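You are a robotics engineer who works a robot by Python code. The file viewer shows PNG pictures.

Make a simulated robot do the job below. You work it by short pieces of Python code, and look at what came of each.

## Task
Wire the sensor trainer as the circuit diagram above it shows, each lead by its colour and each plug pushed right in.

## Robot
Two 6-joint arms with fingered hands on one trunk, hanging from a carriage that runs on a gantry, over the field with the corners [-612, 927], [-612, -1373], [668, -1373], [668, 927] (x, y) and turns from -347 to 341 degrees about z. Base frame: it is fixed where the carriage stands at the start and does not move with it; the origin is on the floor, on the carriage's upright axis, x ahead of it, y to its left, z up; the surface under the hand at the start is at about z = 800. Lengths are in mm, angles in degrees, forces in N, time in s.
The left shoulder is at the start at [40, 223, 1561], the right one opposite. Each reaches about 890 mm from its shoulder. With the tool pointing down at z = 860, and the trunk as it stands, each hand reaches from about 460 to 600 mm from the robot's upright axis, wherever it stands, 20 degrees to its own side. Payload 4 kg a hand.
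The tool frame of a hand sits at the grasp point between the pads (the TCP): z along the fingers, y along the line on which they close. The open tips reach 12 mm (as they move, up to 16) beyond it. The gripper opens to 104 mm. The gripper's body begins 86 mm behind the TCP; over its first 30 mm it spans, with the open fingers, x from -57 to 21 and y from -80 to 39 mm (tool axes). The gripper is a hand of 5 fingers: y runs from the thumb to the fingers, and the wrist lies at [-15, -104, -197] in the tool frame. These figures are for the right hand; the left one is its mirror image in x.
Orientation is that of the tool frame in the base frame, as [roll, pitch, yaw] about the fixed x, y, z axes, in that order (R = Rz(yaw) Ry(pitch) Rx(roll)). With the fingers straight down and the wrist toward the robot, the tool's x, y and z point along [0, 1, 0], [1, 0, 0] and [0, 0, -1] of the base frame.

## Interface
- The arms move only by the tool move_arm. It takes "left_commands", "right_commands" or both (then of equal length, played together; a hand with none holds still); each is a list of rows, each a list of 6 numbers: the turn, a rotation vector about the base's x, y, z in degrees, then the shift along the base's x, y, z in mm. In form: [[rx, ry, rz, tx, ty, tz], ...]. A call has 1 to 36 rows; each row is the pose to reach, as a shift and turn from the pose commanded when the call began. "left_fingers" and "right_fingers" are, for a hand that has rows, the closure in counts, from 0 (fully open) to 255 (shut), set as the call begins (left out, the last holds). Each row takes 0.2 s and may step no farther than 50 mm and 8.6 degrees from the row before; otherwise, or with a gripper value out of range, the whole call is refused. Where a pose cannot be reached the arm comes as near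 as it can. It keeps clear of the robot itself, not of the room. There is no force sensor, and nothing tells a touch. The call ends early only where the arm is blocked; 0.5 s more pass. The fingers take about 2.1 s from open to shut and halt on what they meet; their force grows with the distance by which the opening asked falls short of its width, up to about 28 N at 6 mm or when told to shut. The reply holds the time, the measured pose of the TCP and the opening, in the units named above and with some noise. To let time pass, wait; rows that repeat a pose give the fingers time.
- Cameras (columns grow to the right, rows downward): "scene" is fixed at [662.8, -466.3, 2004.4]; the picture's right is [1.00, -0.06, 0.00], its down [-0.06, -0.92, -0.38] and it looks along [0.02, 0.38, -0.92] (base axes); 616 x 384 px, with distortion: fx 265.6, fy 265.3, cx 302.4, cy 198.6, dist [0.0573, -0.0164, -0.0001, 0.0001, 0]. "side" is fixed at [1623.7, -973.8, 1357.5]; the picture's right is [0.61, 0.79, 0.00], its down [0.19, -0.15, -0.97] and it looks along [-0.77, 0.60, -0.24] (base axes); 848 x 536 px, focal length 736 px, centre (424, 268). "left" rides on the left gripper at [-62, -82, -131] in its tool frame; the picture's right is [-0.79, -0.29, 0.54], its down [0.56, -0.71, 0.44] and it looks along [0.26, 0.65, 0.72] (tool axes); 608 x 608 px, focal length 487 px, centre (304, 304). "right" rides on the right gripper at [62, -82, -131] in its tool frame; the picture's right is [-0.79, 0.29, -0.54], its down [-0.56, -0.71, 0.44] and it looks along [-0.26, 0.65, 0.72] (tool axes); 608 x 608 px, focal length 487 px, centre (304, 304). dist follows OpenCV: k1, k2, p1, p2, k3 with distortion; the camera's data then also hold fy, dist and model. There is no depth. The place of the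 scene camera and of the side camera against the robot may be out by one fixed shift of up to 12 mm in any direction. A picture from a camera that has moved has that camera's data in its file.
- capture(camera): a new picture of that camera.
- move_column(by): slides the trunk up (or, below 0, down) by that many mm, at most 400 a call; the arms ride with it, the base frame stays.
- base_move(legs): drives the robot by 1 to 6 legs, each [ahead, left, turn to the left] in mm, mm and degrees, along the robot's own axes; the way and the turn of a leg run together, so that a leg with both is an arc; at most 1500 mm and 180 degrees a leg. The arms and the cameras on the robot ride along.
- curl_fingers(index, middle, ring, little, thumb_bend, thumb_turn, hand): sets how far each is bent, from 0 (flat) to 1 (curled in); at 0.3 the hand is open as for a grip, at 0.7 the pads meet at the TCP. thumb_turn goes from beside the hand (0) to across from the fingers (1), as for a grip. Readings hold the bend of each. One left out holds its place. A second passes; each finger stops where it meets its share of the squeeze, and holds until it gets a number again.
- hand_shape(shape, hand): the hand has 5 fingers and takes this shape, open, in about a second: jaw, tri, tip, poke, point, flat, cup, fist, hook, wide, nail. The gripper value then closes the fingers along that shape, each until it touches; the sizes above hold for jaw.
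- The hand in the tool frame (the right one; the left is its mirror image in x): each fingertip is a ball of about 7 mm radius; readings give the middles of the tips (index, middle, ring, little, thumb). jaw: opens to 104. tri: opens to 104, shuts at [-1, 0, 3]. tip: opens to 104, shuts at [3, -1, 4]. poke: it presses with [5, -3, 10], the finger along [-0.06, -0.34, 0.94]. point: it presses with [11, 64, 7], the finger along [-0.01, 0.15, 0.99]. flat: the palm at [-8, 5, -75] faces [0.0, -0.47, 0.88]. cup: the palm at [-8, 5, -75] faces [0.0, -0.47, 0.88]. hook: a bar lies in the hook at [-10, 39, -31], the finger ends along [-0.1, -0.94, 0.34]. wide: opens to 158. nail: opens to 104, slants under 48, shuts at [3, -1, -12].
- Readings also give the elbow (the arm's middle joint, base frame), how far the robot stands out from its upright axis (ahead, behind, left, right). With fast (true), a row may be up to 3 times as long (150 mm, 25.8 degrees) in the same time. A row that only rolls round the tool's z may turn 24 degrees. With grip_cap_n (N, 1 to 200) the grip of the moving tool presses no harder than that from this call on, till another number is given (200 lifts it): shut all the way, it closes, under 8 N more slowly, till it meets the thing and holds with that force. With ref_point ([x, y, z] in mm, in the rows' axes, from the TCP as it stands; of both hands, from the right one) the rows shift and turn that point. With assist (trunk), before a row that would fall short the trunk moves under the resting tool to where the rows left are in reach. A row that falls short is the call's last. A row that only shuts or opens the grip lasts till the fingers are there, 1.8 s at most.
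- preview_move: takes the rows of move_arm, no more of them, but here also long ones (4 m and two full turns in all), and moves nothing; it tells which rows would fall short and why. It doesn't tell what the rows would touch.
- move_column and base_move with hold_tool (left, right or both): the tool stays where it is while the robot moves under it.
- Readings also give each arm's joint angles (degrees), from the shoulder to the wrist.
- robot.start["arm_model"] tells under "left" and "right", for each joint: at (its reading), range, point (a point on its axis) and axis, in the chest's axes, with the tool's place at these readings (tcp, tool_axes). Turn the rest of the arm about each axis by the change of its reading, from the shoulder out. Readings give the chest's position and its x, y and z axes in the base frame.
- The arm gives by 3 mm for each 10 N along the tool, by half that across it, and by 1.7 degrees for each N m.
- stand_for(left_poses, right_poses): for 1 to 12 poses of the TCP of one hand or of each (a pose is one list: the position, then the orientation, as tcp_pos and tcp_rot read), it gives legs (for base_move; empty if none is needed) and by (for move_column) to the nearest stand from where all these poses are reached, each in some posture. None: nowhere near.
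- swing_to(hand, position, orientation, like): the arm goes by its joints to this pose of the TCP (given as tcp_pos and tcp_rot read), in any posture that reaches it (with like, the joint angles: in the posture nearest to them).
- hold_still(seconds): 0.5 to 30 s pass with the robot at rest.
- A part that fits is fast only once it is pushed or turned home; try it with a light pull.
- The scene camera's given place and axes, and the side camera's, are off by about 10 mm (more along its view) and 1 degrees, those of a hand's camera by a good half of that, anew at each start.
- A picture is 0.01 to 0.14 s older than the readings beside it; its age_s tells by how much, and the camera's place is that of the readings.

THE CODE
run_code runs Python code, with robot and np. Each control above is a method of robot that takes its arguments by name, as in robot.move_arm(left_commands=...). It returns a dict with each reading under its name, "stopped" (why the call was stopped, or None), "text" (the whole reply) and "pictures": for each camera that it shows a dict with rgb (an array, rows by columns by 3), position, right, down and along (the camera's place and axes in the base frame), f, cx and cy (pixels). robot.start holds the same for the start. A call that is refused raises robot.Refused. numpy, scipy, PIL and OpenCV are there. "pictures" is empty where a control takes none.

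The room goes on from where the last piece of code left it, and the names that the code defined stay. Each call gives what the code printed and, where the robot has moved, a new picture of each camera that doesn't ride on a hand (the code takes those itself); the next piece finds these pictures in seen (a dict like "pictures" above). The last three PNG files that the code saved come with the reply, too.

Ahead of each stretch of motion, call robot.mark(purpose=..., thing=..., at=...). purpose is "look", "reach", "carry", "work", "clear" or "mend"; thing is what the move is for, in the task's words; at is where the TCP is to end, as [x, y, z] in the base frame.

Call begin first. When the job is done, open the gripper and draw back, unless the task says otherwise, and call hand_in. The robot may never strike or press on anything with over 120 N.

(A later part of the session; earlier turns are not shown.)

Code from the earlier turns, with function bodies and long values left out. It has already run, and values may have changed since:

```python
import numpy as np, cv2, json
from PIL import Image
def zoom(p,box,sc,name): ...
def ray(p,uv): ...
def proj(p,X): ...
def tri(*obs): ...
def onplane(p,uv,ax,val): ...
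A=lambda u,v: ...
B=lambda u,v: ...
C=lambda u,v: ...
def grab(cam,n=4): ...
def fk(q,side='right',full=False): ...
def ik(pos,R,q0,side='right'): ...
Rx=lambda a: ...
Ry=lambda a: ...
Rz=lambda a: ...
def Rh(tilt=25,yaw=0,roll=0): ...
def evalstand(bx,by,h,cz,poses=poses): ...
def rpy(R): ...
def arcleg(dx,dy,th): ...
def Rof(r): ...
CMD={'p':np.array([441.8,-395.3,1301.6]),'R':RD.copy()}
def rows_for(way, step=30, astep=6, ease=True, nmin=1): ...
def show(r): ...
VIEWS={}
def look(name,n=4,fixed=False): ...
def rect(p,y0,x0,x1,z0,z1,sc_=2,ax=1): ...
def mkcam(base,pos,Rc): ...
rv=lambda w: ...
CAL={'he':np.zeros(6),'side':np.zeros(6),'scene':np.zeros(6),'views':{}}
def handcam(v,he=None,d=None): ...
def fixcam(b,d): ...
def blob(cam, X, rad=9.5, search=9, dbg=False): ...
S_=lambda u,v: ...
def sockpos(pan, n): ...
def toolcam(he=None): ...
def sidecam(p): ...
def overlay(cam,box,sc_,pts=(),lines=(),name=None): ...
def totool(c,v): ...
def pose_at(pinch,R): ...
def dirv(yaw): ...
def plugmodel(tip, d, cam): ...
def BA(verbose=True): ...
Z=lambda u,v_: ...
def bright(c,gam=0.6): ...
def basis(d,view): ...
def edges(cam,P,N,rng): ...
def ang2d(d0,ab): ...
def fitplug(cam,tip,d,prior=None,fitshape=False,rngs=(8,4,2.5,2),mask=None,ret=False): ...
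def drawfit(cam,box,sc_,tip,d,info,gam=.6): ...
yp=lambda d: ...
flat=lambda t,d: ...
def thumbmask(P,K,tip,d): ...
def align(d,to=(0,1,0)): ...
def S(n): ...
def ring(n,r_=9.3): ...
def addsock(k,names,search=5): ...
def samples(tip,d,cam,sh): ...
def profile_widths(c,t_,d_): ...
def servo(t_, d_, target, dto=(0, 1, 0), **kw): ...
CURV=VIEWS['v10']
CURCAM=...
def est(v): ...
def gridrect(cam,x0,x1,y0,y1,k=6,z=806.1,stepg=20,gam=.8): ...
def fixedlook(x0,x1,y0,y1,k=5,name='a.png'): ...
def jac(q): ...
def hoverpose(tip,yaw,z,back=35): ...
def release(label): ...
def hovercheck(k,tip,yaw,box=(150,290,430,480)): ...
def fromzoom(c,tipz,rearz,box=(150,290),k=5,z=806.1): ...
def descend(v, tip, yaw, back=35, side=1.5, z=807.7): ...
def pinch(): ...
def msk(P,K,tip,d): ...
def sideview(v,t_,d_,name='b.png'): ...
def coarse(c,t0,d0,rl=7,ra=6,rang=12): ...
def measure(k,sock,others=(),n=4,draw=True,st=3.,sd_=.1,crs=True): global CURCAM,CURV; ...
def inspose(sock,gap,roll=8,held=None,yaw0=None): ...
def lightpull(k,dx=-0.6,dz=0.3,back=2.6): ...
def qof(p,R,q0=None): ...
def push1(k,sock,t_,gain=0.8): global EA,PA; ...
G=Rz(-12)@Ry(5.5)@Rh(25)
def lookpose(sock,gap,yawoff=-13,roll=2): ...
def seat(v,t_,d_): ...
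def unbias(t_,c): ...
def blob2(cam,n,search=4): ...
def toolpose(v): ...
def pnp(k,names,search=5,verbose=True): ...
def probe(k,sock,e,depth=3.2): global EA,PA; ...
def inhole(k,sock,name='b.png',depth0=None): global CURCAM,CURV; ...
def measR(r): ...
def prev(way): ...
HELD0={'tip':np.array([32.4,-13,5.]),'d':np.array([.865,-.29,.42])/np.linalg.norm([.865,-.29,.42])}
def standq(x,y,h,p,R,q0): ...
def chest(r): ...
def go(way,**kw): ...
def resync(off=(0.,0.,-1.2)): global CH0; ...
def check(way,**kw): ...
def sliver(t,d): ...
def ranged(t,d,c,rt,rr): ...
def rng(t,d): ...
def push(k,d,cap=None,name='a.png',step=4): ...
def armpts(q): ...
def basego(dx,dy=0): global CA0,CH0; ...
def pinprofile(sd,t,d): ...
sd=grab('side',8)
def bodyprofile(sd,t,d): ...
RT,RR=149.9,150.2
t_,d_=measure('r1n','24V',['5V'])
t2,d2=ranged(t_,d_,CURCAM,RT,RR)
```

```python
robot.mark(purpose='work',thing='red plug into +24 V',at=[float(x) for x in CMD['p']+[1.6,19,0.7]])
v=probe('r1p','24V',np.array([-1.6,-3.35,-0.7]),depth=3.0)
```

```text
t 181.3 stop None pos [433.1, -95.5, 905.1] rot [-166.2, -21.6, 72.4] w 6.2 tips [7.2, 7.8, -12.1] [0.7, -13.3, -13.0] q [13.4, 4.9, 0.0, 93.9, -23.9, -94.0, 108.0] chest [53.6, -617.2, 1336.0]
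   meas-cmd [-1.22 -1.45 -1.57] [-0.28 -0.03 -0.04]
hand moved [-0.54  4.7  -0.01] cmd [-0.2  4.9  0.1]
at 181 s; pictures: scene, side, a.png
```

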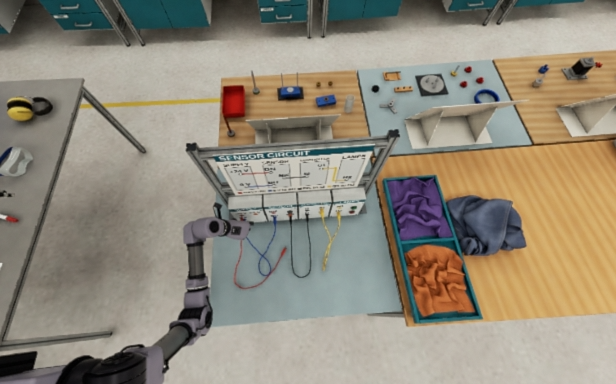

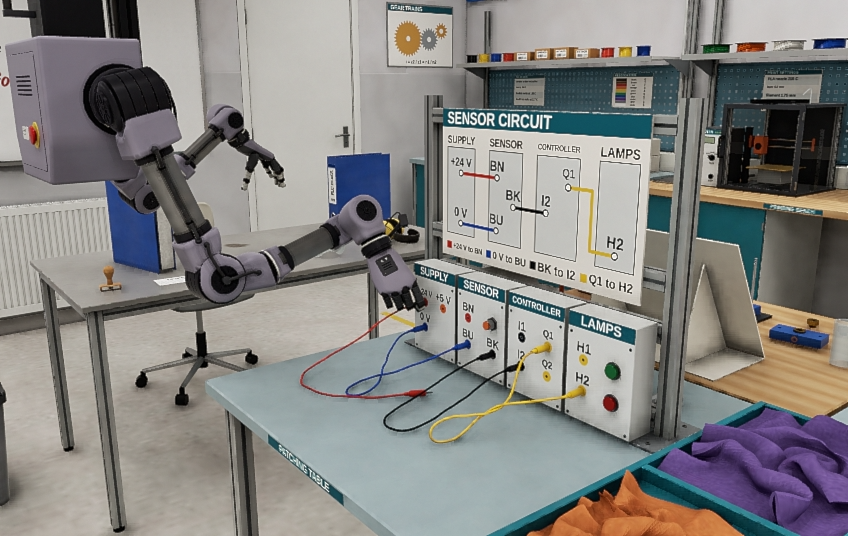

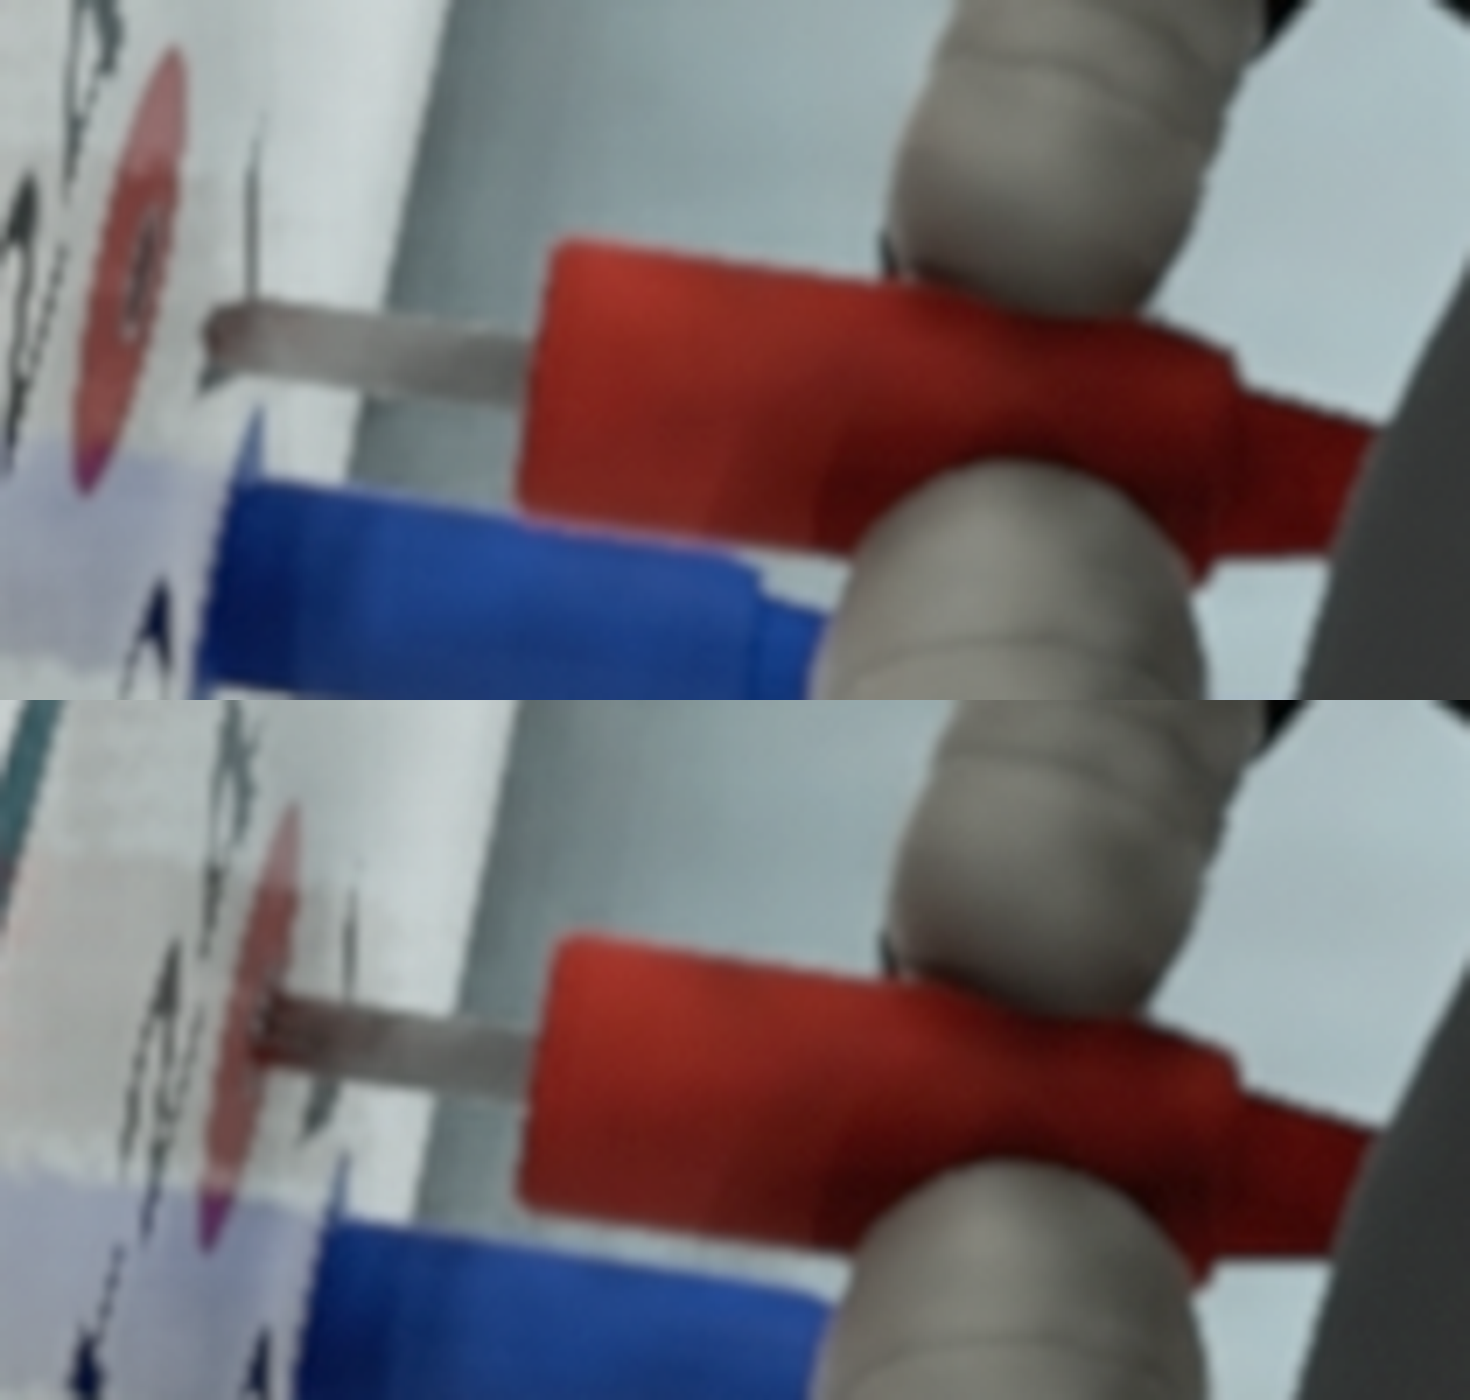

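```python
v=push('r1q',[-1.1,13,1.3],22)
inhole('r1q','24V','b.png',7.)
```

```text
t 182.4 stop None pos [433.6, -87.6, 906.9] rot [-166.2, -21.6, 72.3] w 5.1 tips [7.2, 7.8, -12.1] [0.0, -11.7, -12.4] q [14.7, 4.7, 0.0, 92.3, -24.1, -93.8, 108.0] chest [53.3, -617.6, 1335.6]
   meas-cmd [ 0.18 -1.65 -0.97] [-0.28 -0.03 -0.14]
hand moved [-0.67 11.94  1.51] cmd [-1.1 13.   1.3] cam [ 387.3  -70.2 1067.1]
r1q tip-socket [-0.09  6.71 -0.68] (0.24, -3.02) sg [0.18 0.07 0.53 0.36 0.99]
pinch is 34.0 behind tip; axis relative to tip centres [-1.05 -0.14 -2.48]
at 182 s; pictures: scene, side, a.png, b.png
```

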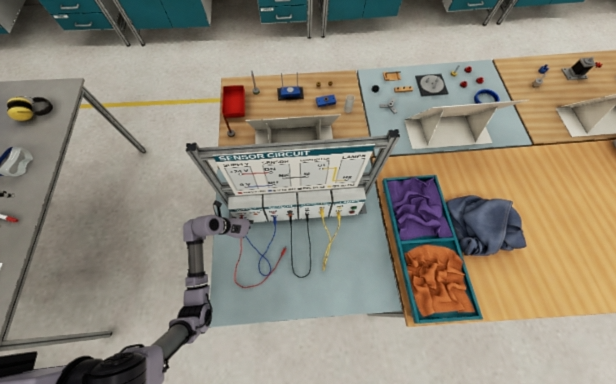

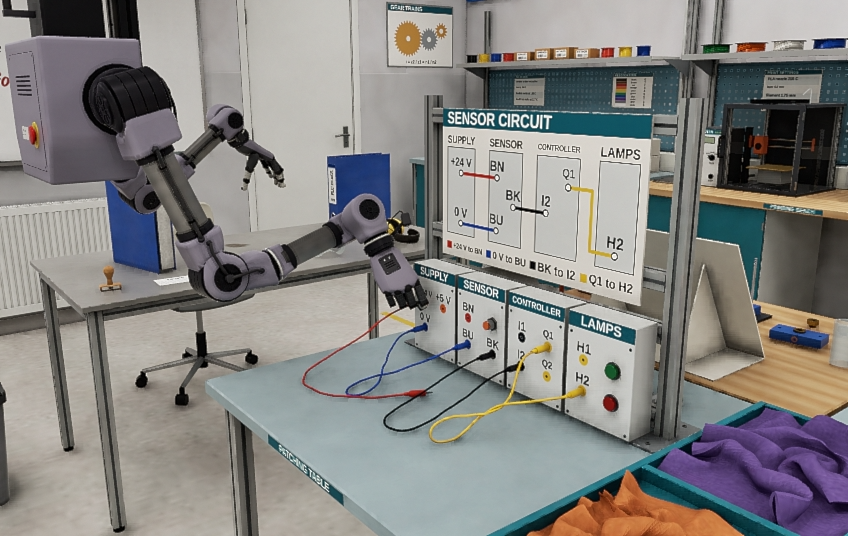

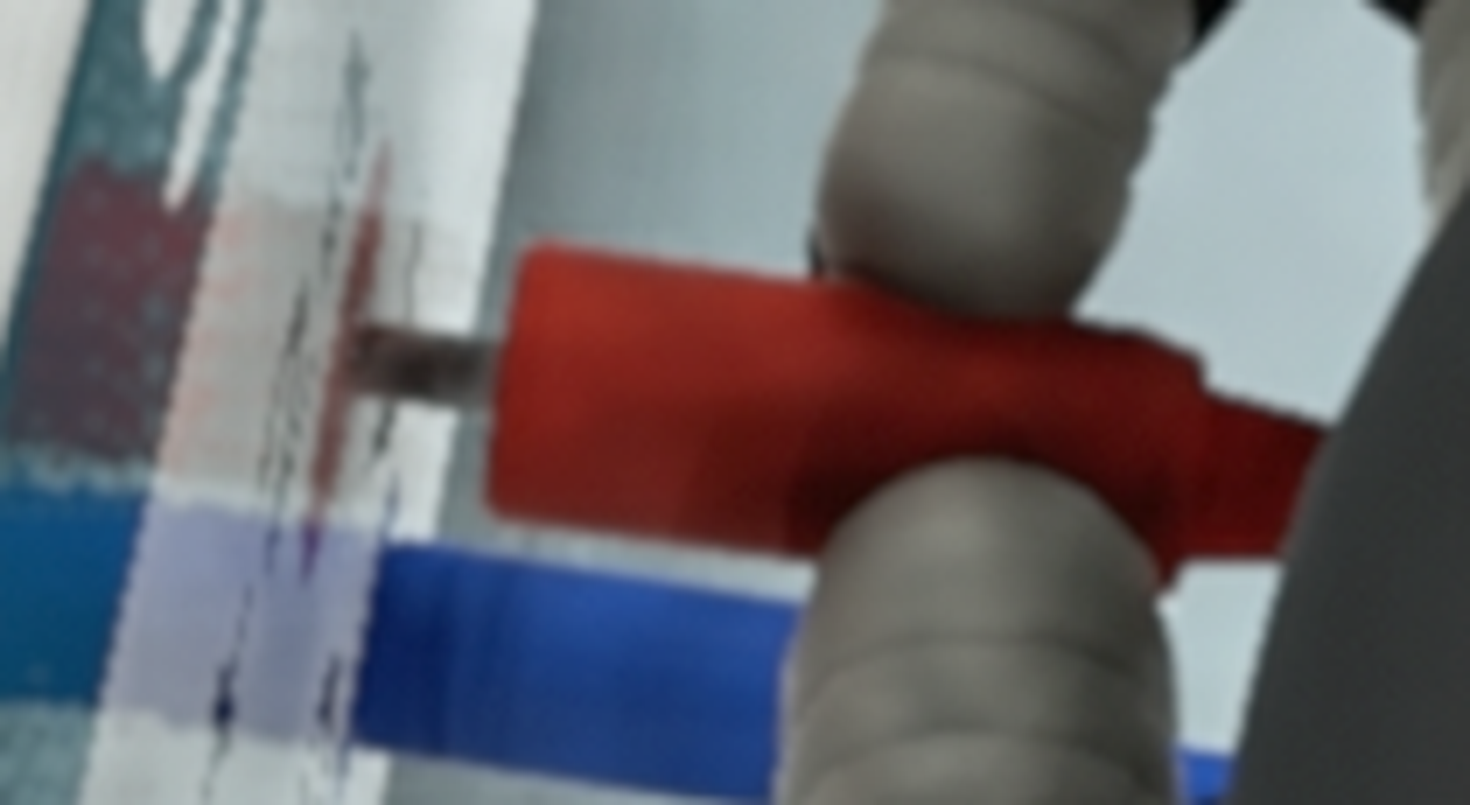

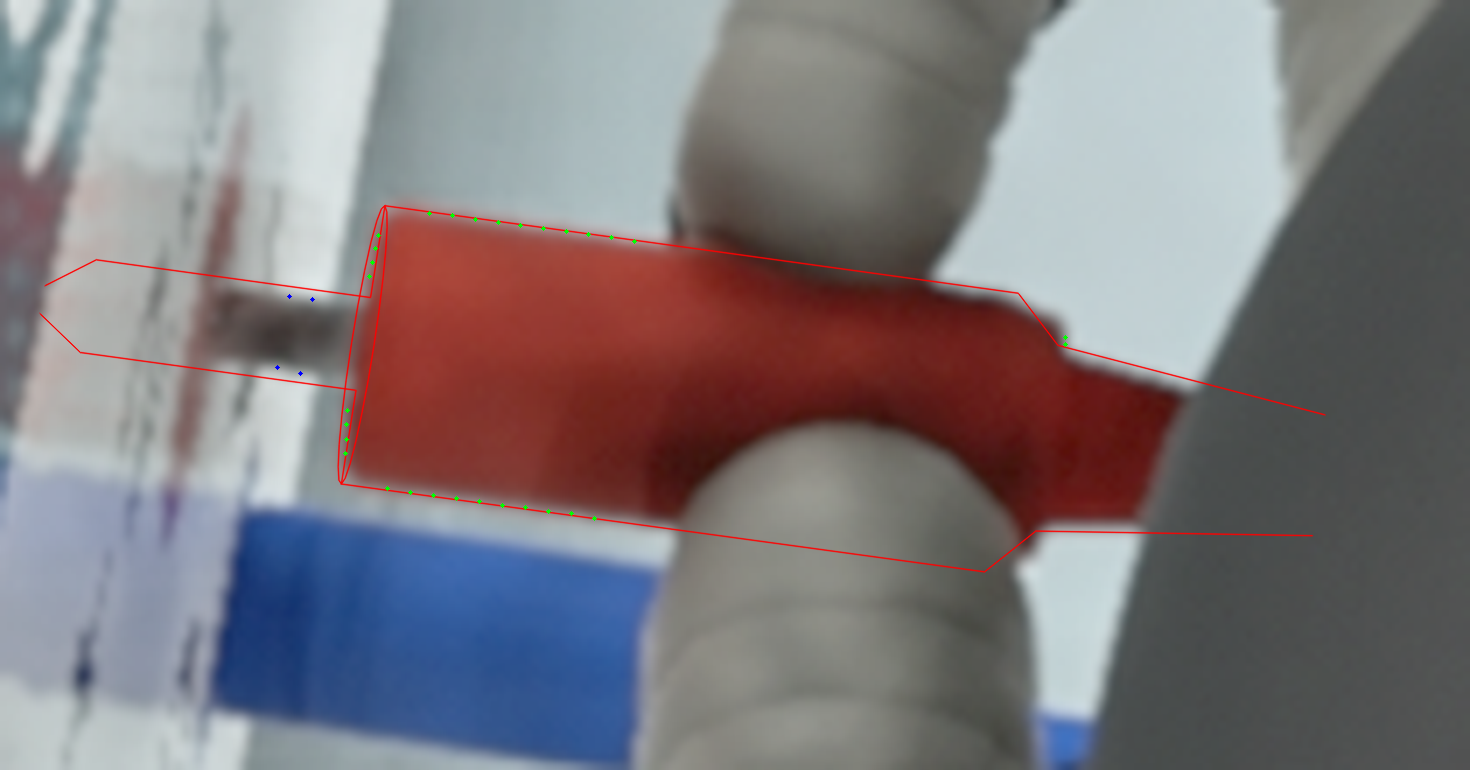

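```python
v=push('r1r',[-3.3,26.5,3.7],25)
```

```text
t 183.6 stop None pos [432.6, -80.2, 907.6] rot [-166.4, -21.3, 72.3] w 4.0 tips [7.9, 8.1, -10.2] [-2.8, -11.3, -12.8] q [16.7, 4.3, 0.0, 89.8, -24.7, -93.6, 108.2] chest [52.6, -618.4, 1336.1]
   meas-cmd [ 1.38 -7.75 -2.67] [-0.62 -0.11 -0.21]
hand moved [-1.65 20.49  2.2 ] cmd [-3.3 26.5  3.7] cam [ 386.5  -60.2 1066.8]
at 184 s; pictures: scene, side, a.png
```

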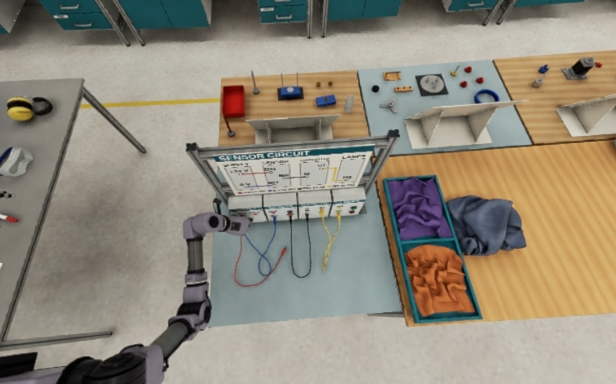

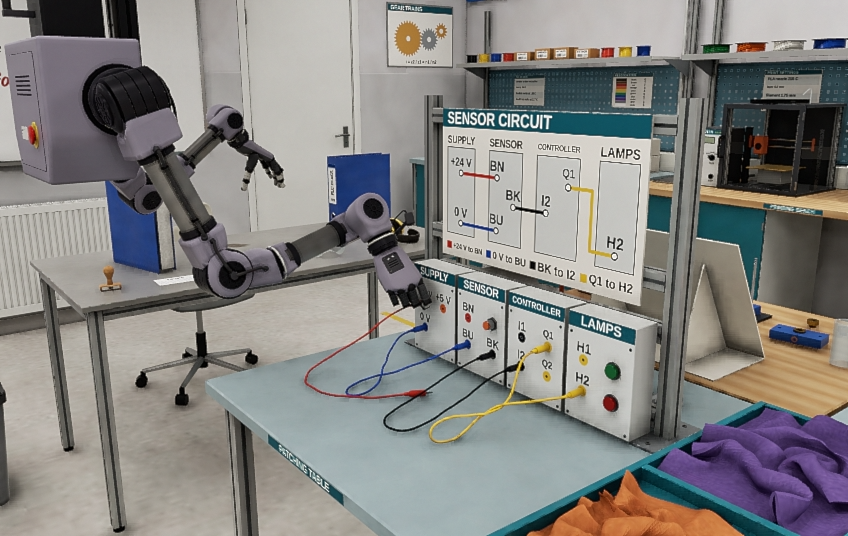

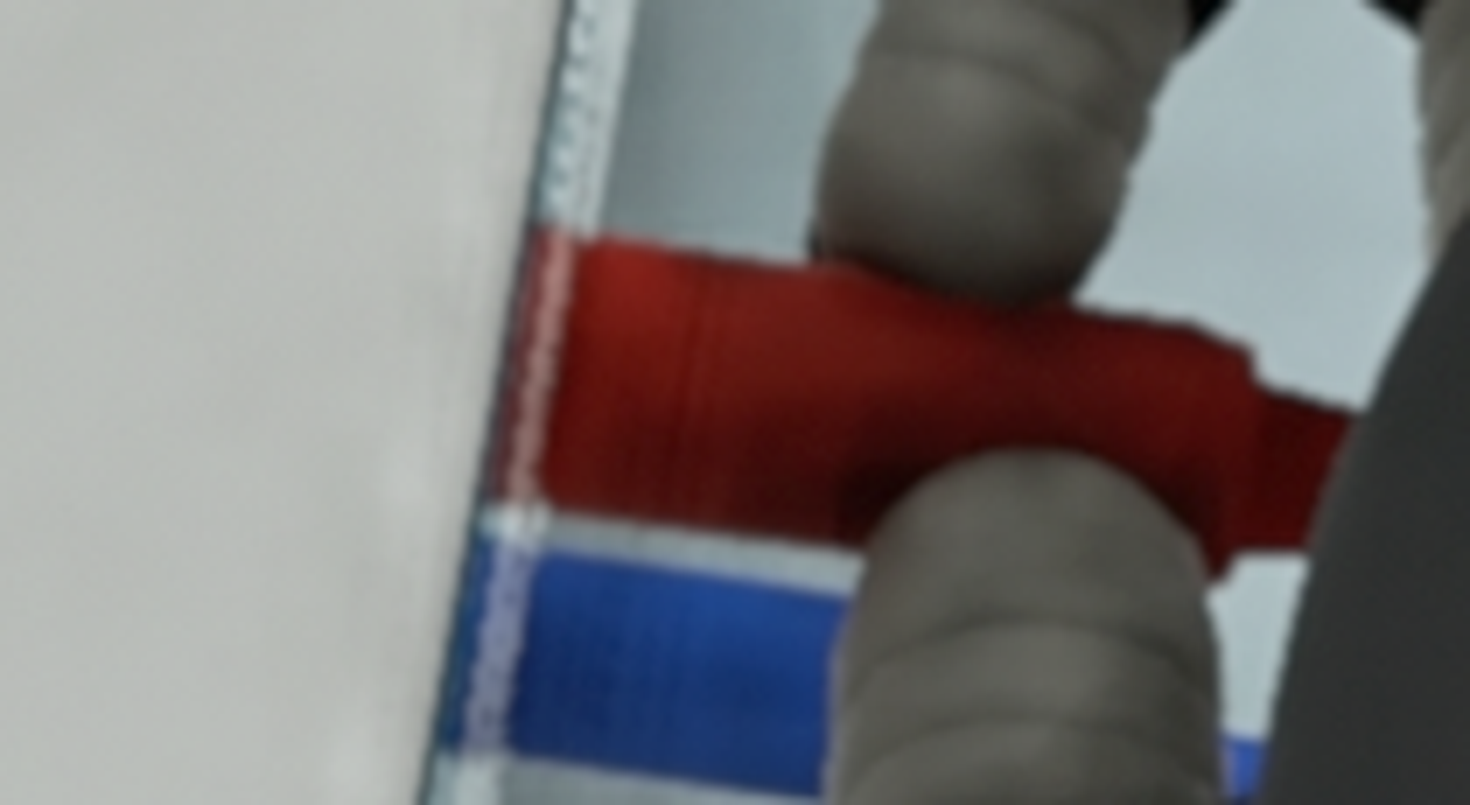

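```python
v=lightpull('r1t',dx=-0.8,dz=1.6,back=3.2)
a,b=fixedlook(460,720,-380,-120,k=3.4,name='b.png')
```

```text
t 184.5 stop None pos [431.5, -80.6, 906.9] rot [-166.1, -21.6, 72.4] w 3.2 tips [7.9, 8.1, -10.2] [-0.8, -11.5, -12.7] q [15.6, 4.6, 0.0, 91.2, -24.2, -93.5, 108.1] chest [52.9, -616.3, 1337.2]
   meas-cmd [-2.22  1.75 -1.27] [-0.25  0.06 -0.  ]
hand moved [-1.82 19.32  2.18] cmd [-0.8  16.59  1.6 ]
at 185 s; pictures: scene, side, a.png, b.png
```

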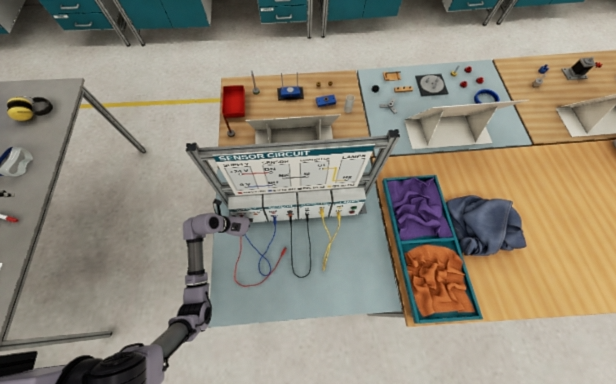

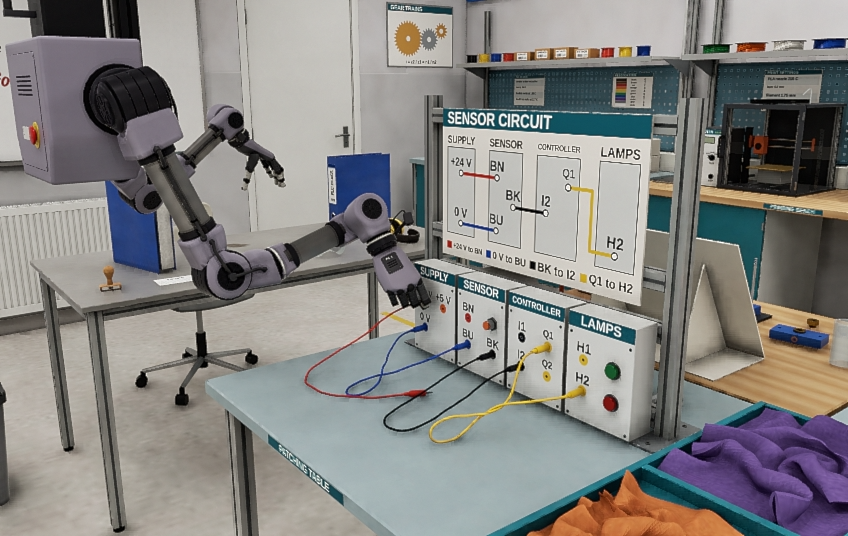

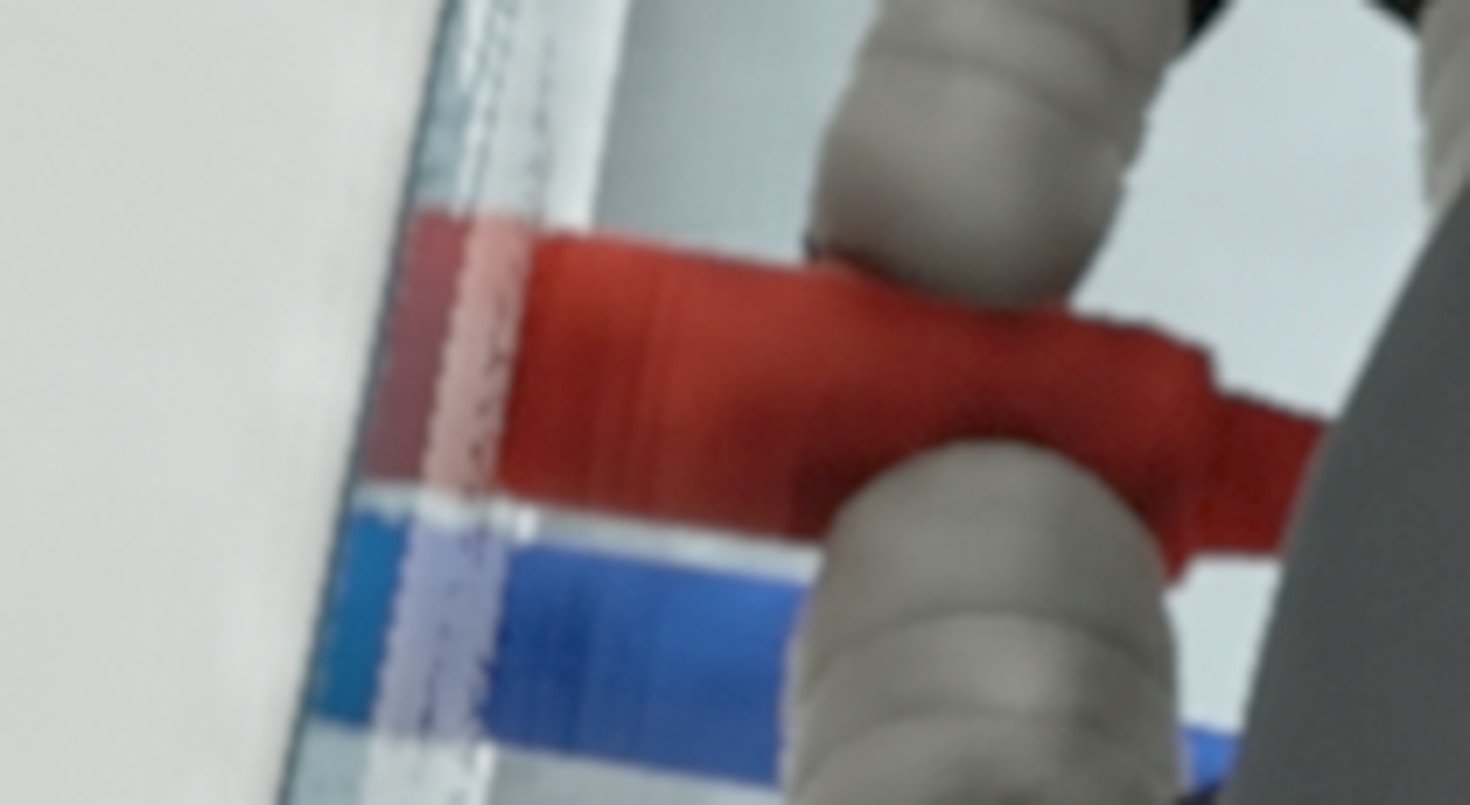

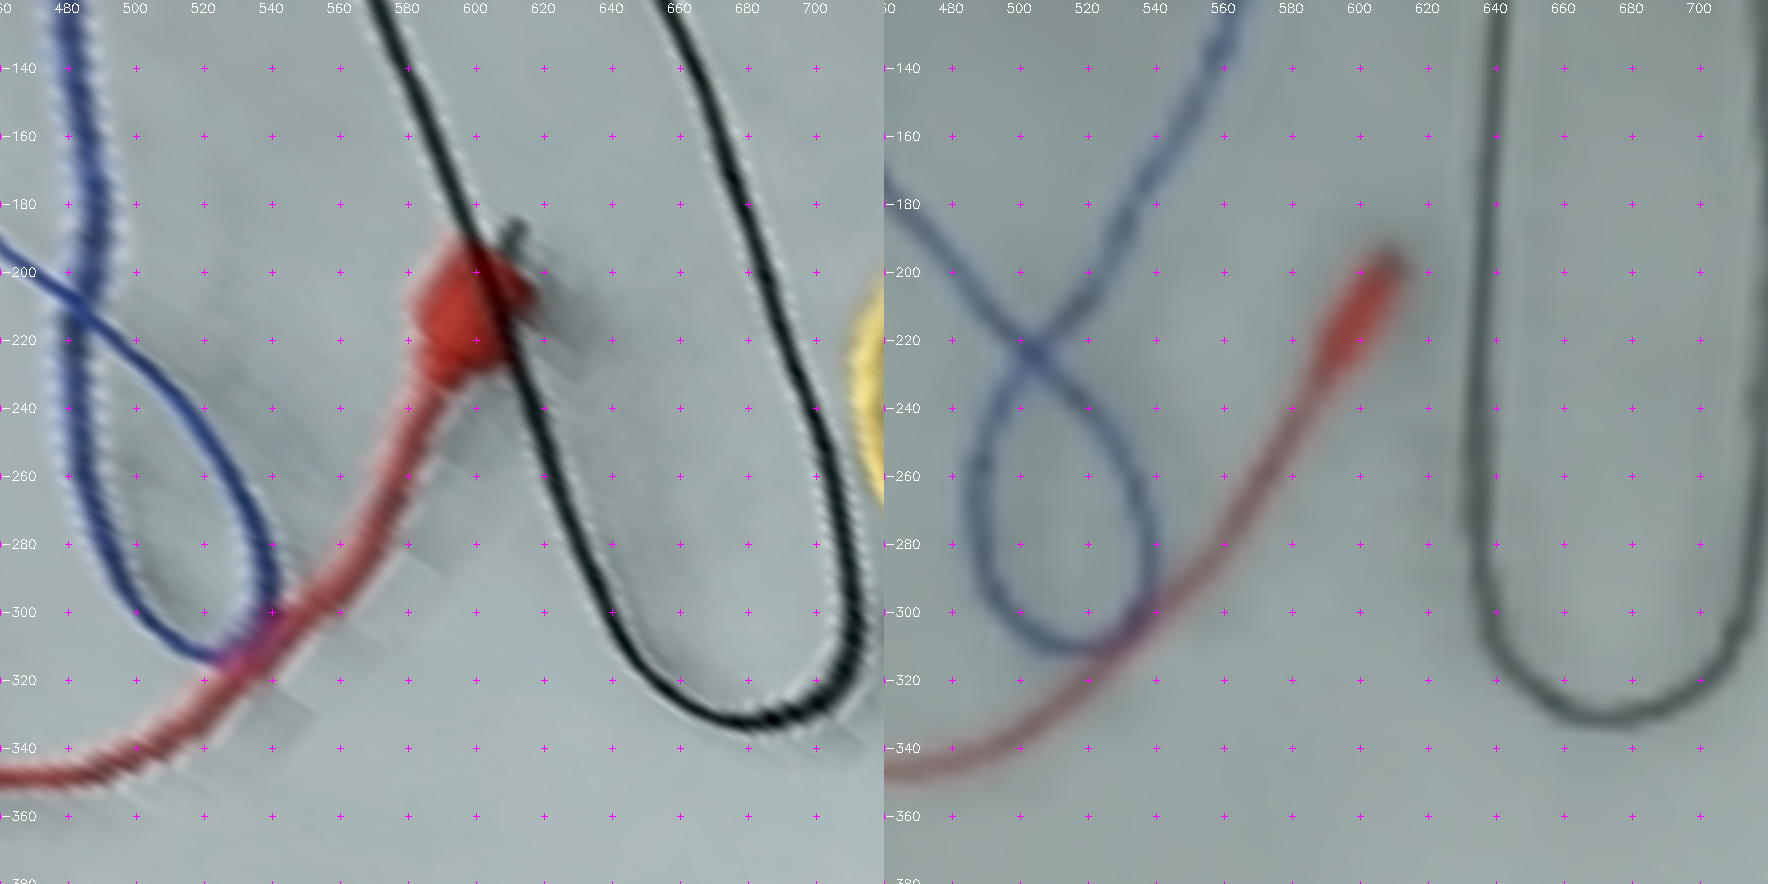

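```python
release('red lead, plug in +24 V')
p0=CMD['p'].copy();R0=CMD['R'].copy()
tipr=np.array([613,-185.5,806.1]);yr=-24
hp=hoverpose(tipr,yr,830)
way=[(p0+[0,-12,15],R0),(p0+[12,-38,30],R0),pose_at([520,-175,915],Ry(4)@Rz(-14)@G),(hp[0]+[-12,6,42],hp[1]),hp]
check(way,step=32)
if robot.preview_move(right_commands=rows_for(way,32,6,True,1))['text'].startswith('every row'):
    robot.mark(purpose='reach',thing='red lead, second plug',at=[float(x) for x in hp[0]])
    go(way,step=32)
    v,c=hovercheck('r2h',tipr,yr)
    Image.fromarray(bright(v,.8)['rgb']).resize((1000,1000),Image.LANCZOS).save('b.png')
```

```text
t 186.4 stop None pos [431.7, -81.9, 908.3] rot [-166.3, -21.6, 72.4] w 28.9 tips [7.5, 20.7, -11.8] [0.4, -22.3, -12.8] q [15.6, 4.6, 0.0, 91.4, -24.3, -93.6, 108.0] chest [52.9, -616.7, 1337.2]
   meas-cmd [-2.02 -0.55  0.13] [-0.3  -0.12 -0.08]
[[ 434.  -90.  920.   15.    5.    0.   95.  -24.  -96.  107.    0.]
 [ 439. -105.  930.   13.    6.    0.   99.  -23.  -98.  106.    0.]
 [ 450. -123.  936.   11.    8.    0.  103.  -21. -100.  107.    0.]
 [ 470. -137.  926.    8.   10.    0.  103.  -21. -100.  111.    0.]
 [ 491. -153.  916.    6.   13.    0.  103.  -20. -100.  116.    0.]
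 [ 513. -169.  905.    4.   16.    0.  102.  -19. -100.  121.    0.]
 [ 535. -182.  892.    2.   18.    0.  100.  -18.  -99.  125.    0.]
 [ 557. -193.  879.    1.   20.    0.   98.  -17.  -98.  130.    0.]
 [ 578. -204.  867.   -1.   22.    0.   95.  -16.  -96.  133.    0.]
 [ 591. -211.  851.   -1.   23.    0.   92.  -16.  -94.  136.    0.]
 [ 596. -213.  832.   -2.   23.    0.   89.  -16.  -90.  137.    0.]
 [ 600. -215.  818.   -2.   23.    0.   86.  -16.  -88.  138.    0.]]
every row is in reach
t 189.1 stop None pos [599.5, -216.0, 817.3] rot [-173.9, -24.8, 51.6] w 28.9 tips [7.5, 20.7, -11.8] [0.4, -22.3, -12.8] q [-1.8, 22.9, 0.0, 85.9, -15.8, -87.4, 137.7] chest [52.9, -616.8, 1337.2]
   meas-cmd [-0.93 -0.53 -1.06] [-0.04  0.07  0.17]
est-cmd [-1.04  0.05 -0.61]
at 189 s; pictures: scene, side, a.png, b.png
```

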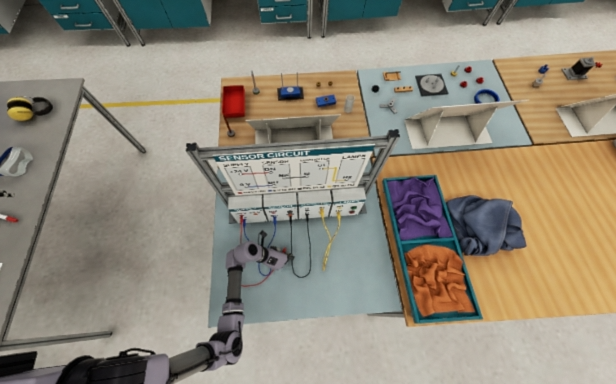

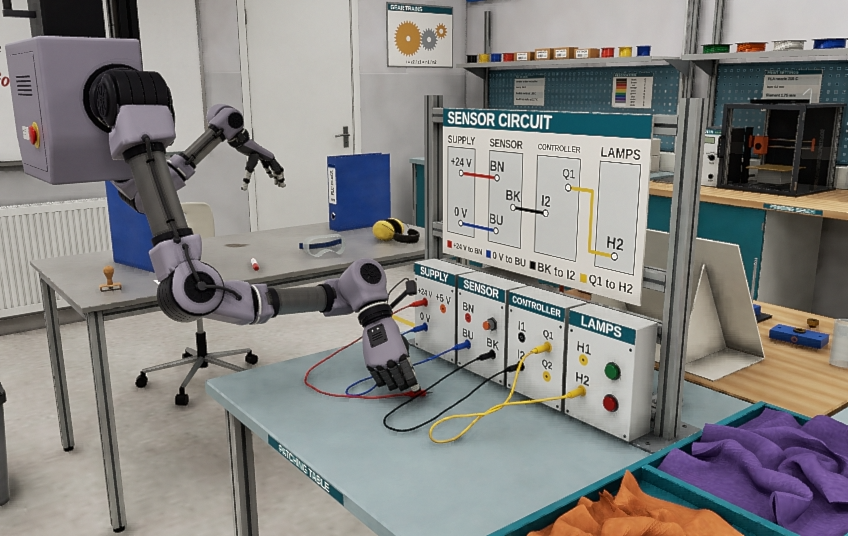

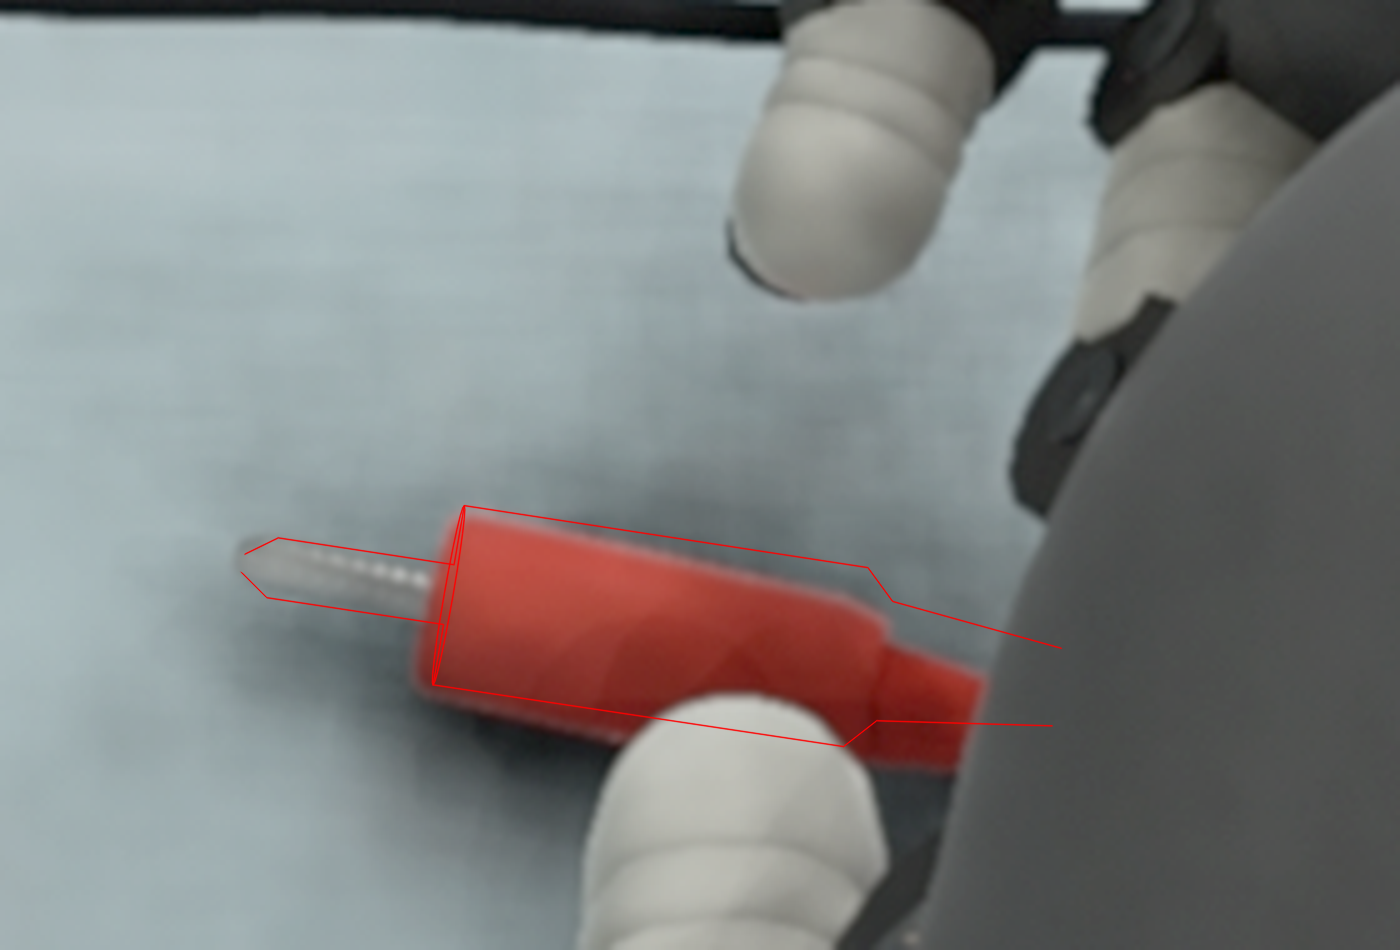

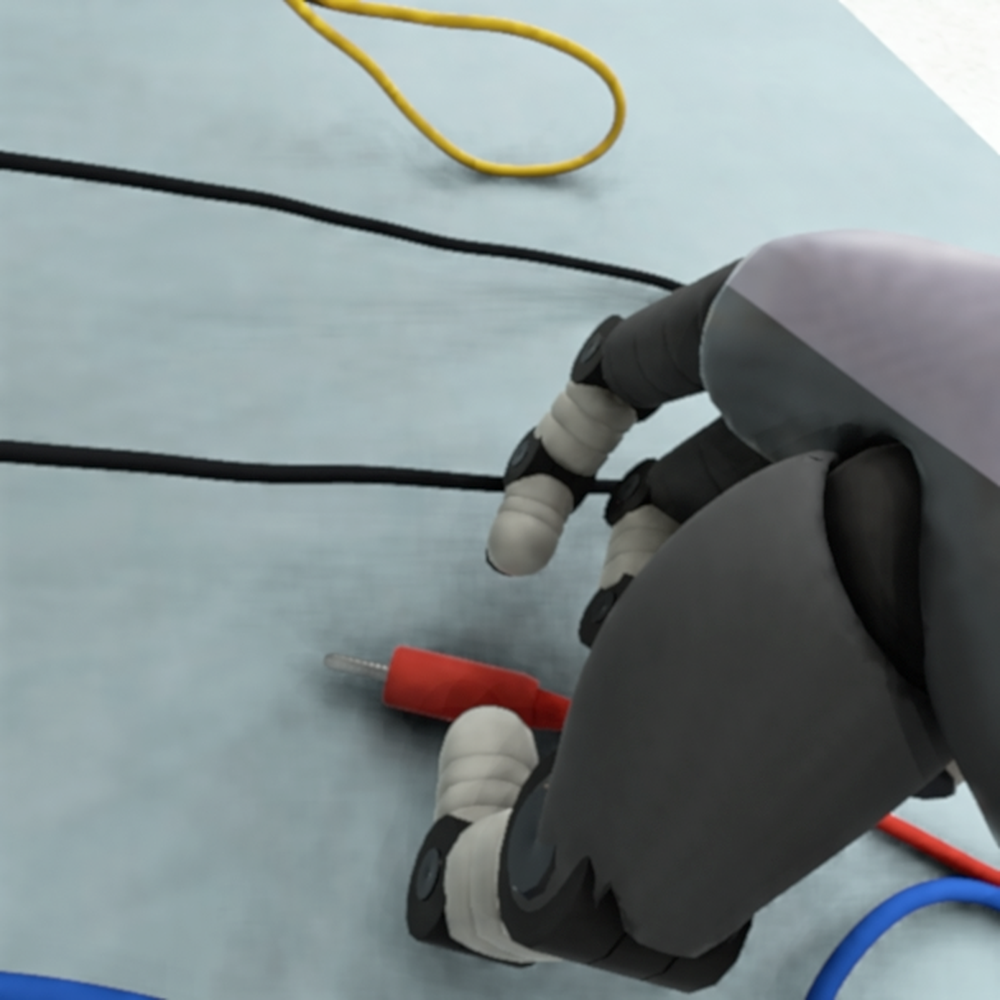

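```python
tipr,yr=fromzoom(c,(234,552),(876,698))
robot.mark(purpose='reach',thing='red lead, second plug',at=[float(x) for x in CMD['p']+[0,0,-22]])
descend(v,tipr,yr)
pinch()
v2=look('r2g',3);zoom(bright(v2),(150,290,430,480),5,'b.png')
HELD=dict(HELD0)
robot.mark(purpose='carry',thing='red lead, plug to BN',at=[float(x) for x in inspose('BN',10,8,HELD0)[0]])
go([(CMD['p']+[0,0,10],CMD['R']),(CMD['p']+[-3,2,36],CMD['R'])],step=12,ease=False,grip_cap_n=13)
t_,d_=measure('r2l',None);seat(CURV,t_,d_);rng(t_,d_)
```

```text
tip [ 613.95 -185.07  806.1 ] yaw -28.37 len 44.52466213944684
t 190.3 stop None pos [599.6, -215.5, 795.5] rot [-174.0, -24.8, 47.1] w 29.5 tips [8.6, 20.0, -12.1] [0.4, -22.3, -12.8] q [0.8, 20.7, 0.0, 79.5, -17.8, -86.3, 141.6] chest [53.0, -616.6, 1337.3]
   meas-cmd [-0.61 -0.41 -0.05] [-0.1   0.01  0.  ]
t 191.6 stop None pos [599.3, -215.6, 795.9] rot [-173.8, -24.8, 47.1] w 7.3 tips [6.9, 7.4, -10.7] [1.0, -15.5, -13.3] q [0.7, 20.7, 0.0, 79.7, -17.7, -86.3, 141.6] chest [53.0, -616.6, 1337.3]
   meas-cmd [-0.91 -0.51  0.35] [0.03 0.14 0.09]
t 193.1 stop None pos [596.5, -214.4, 831.5] rot [-173.8, -24.8, 47.1] w 6.2 tips [6.9, 6.7, -12.0] [-0.1, -13.2, -13.5] q [0.0, 22.3, 0.0, 86.9, -16.0, -92.6, 139.8] chest [53.0, -616.8, 1337.2]
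   meas-cmd [-0.71 -1.31 -0.05] [0.03 0.14 0.09]
plug [ 608.28 -183.37  840.19] (-25.44, -1.01) sg [0.12 0.07 0.3  0.24 0.49] tool {'tip': array([ 32.12, -11.56,   6.14]), 'd': array([ 0.86, -0.25,  0.45])} prior [ 607.13 -182.69  841.48] (-23.54, 0.68)
pinch is 35.2 behind tip; axis relative to tip centres [ 0.22 -0.18 -3.58]
range 151.01 151.03
at 193 s; pictures: scene, side, b.png, a.png
```

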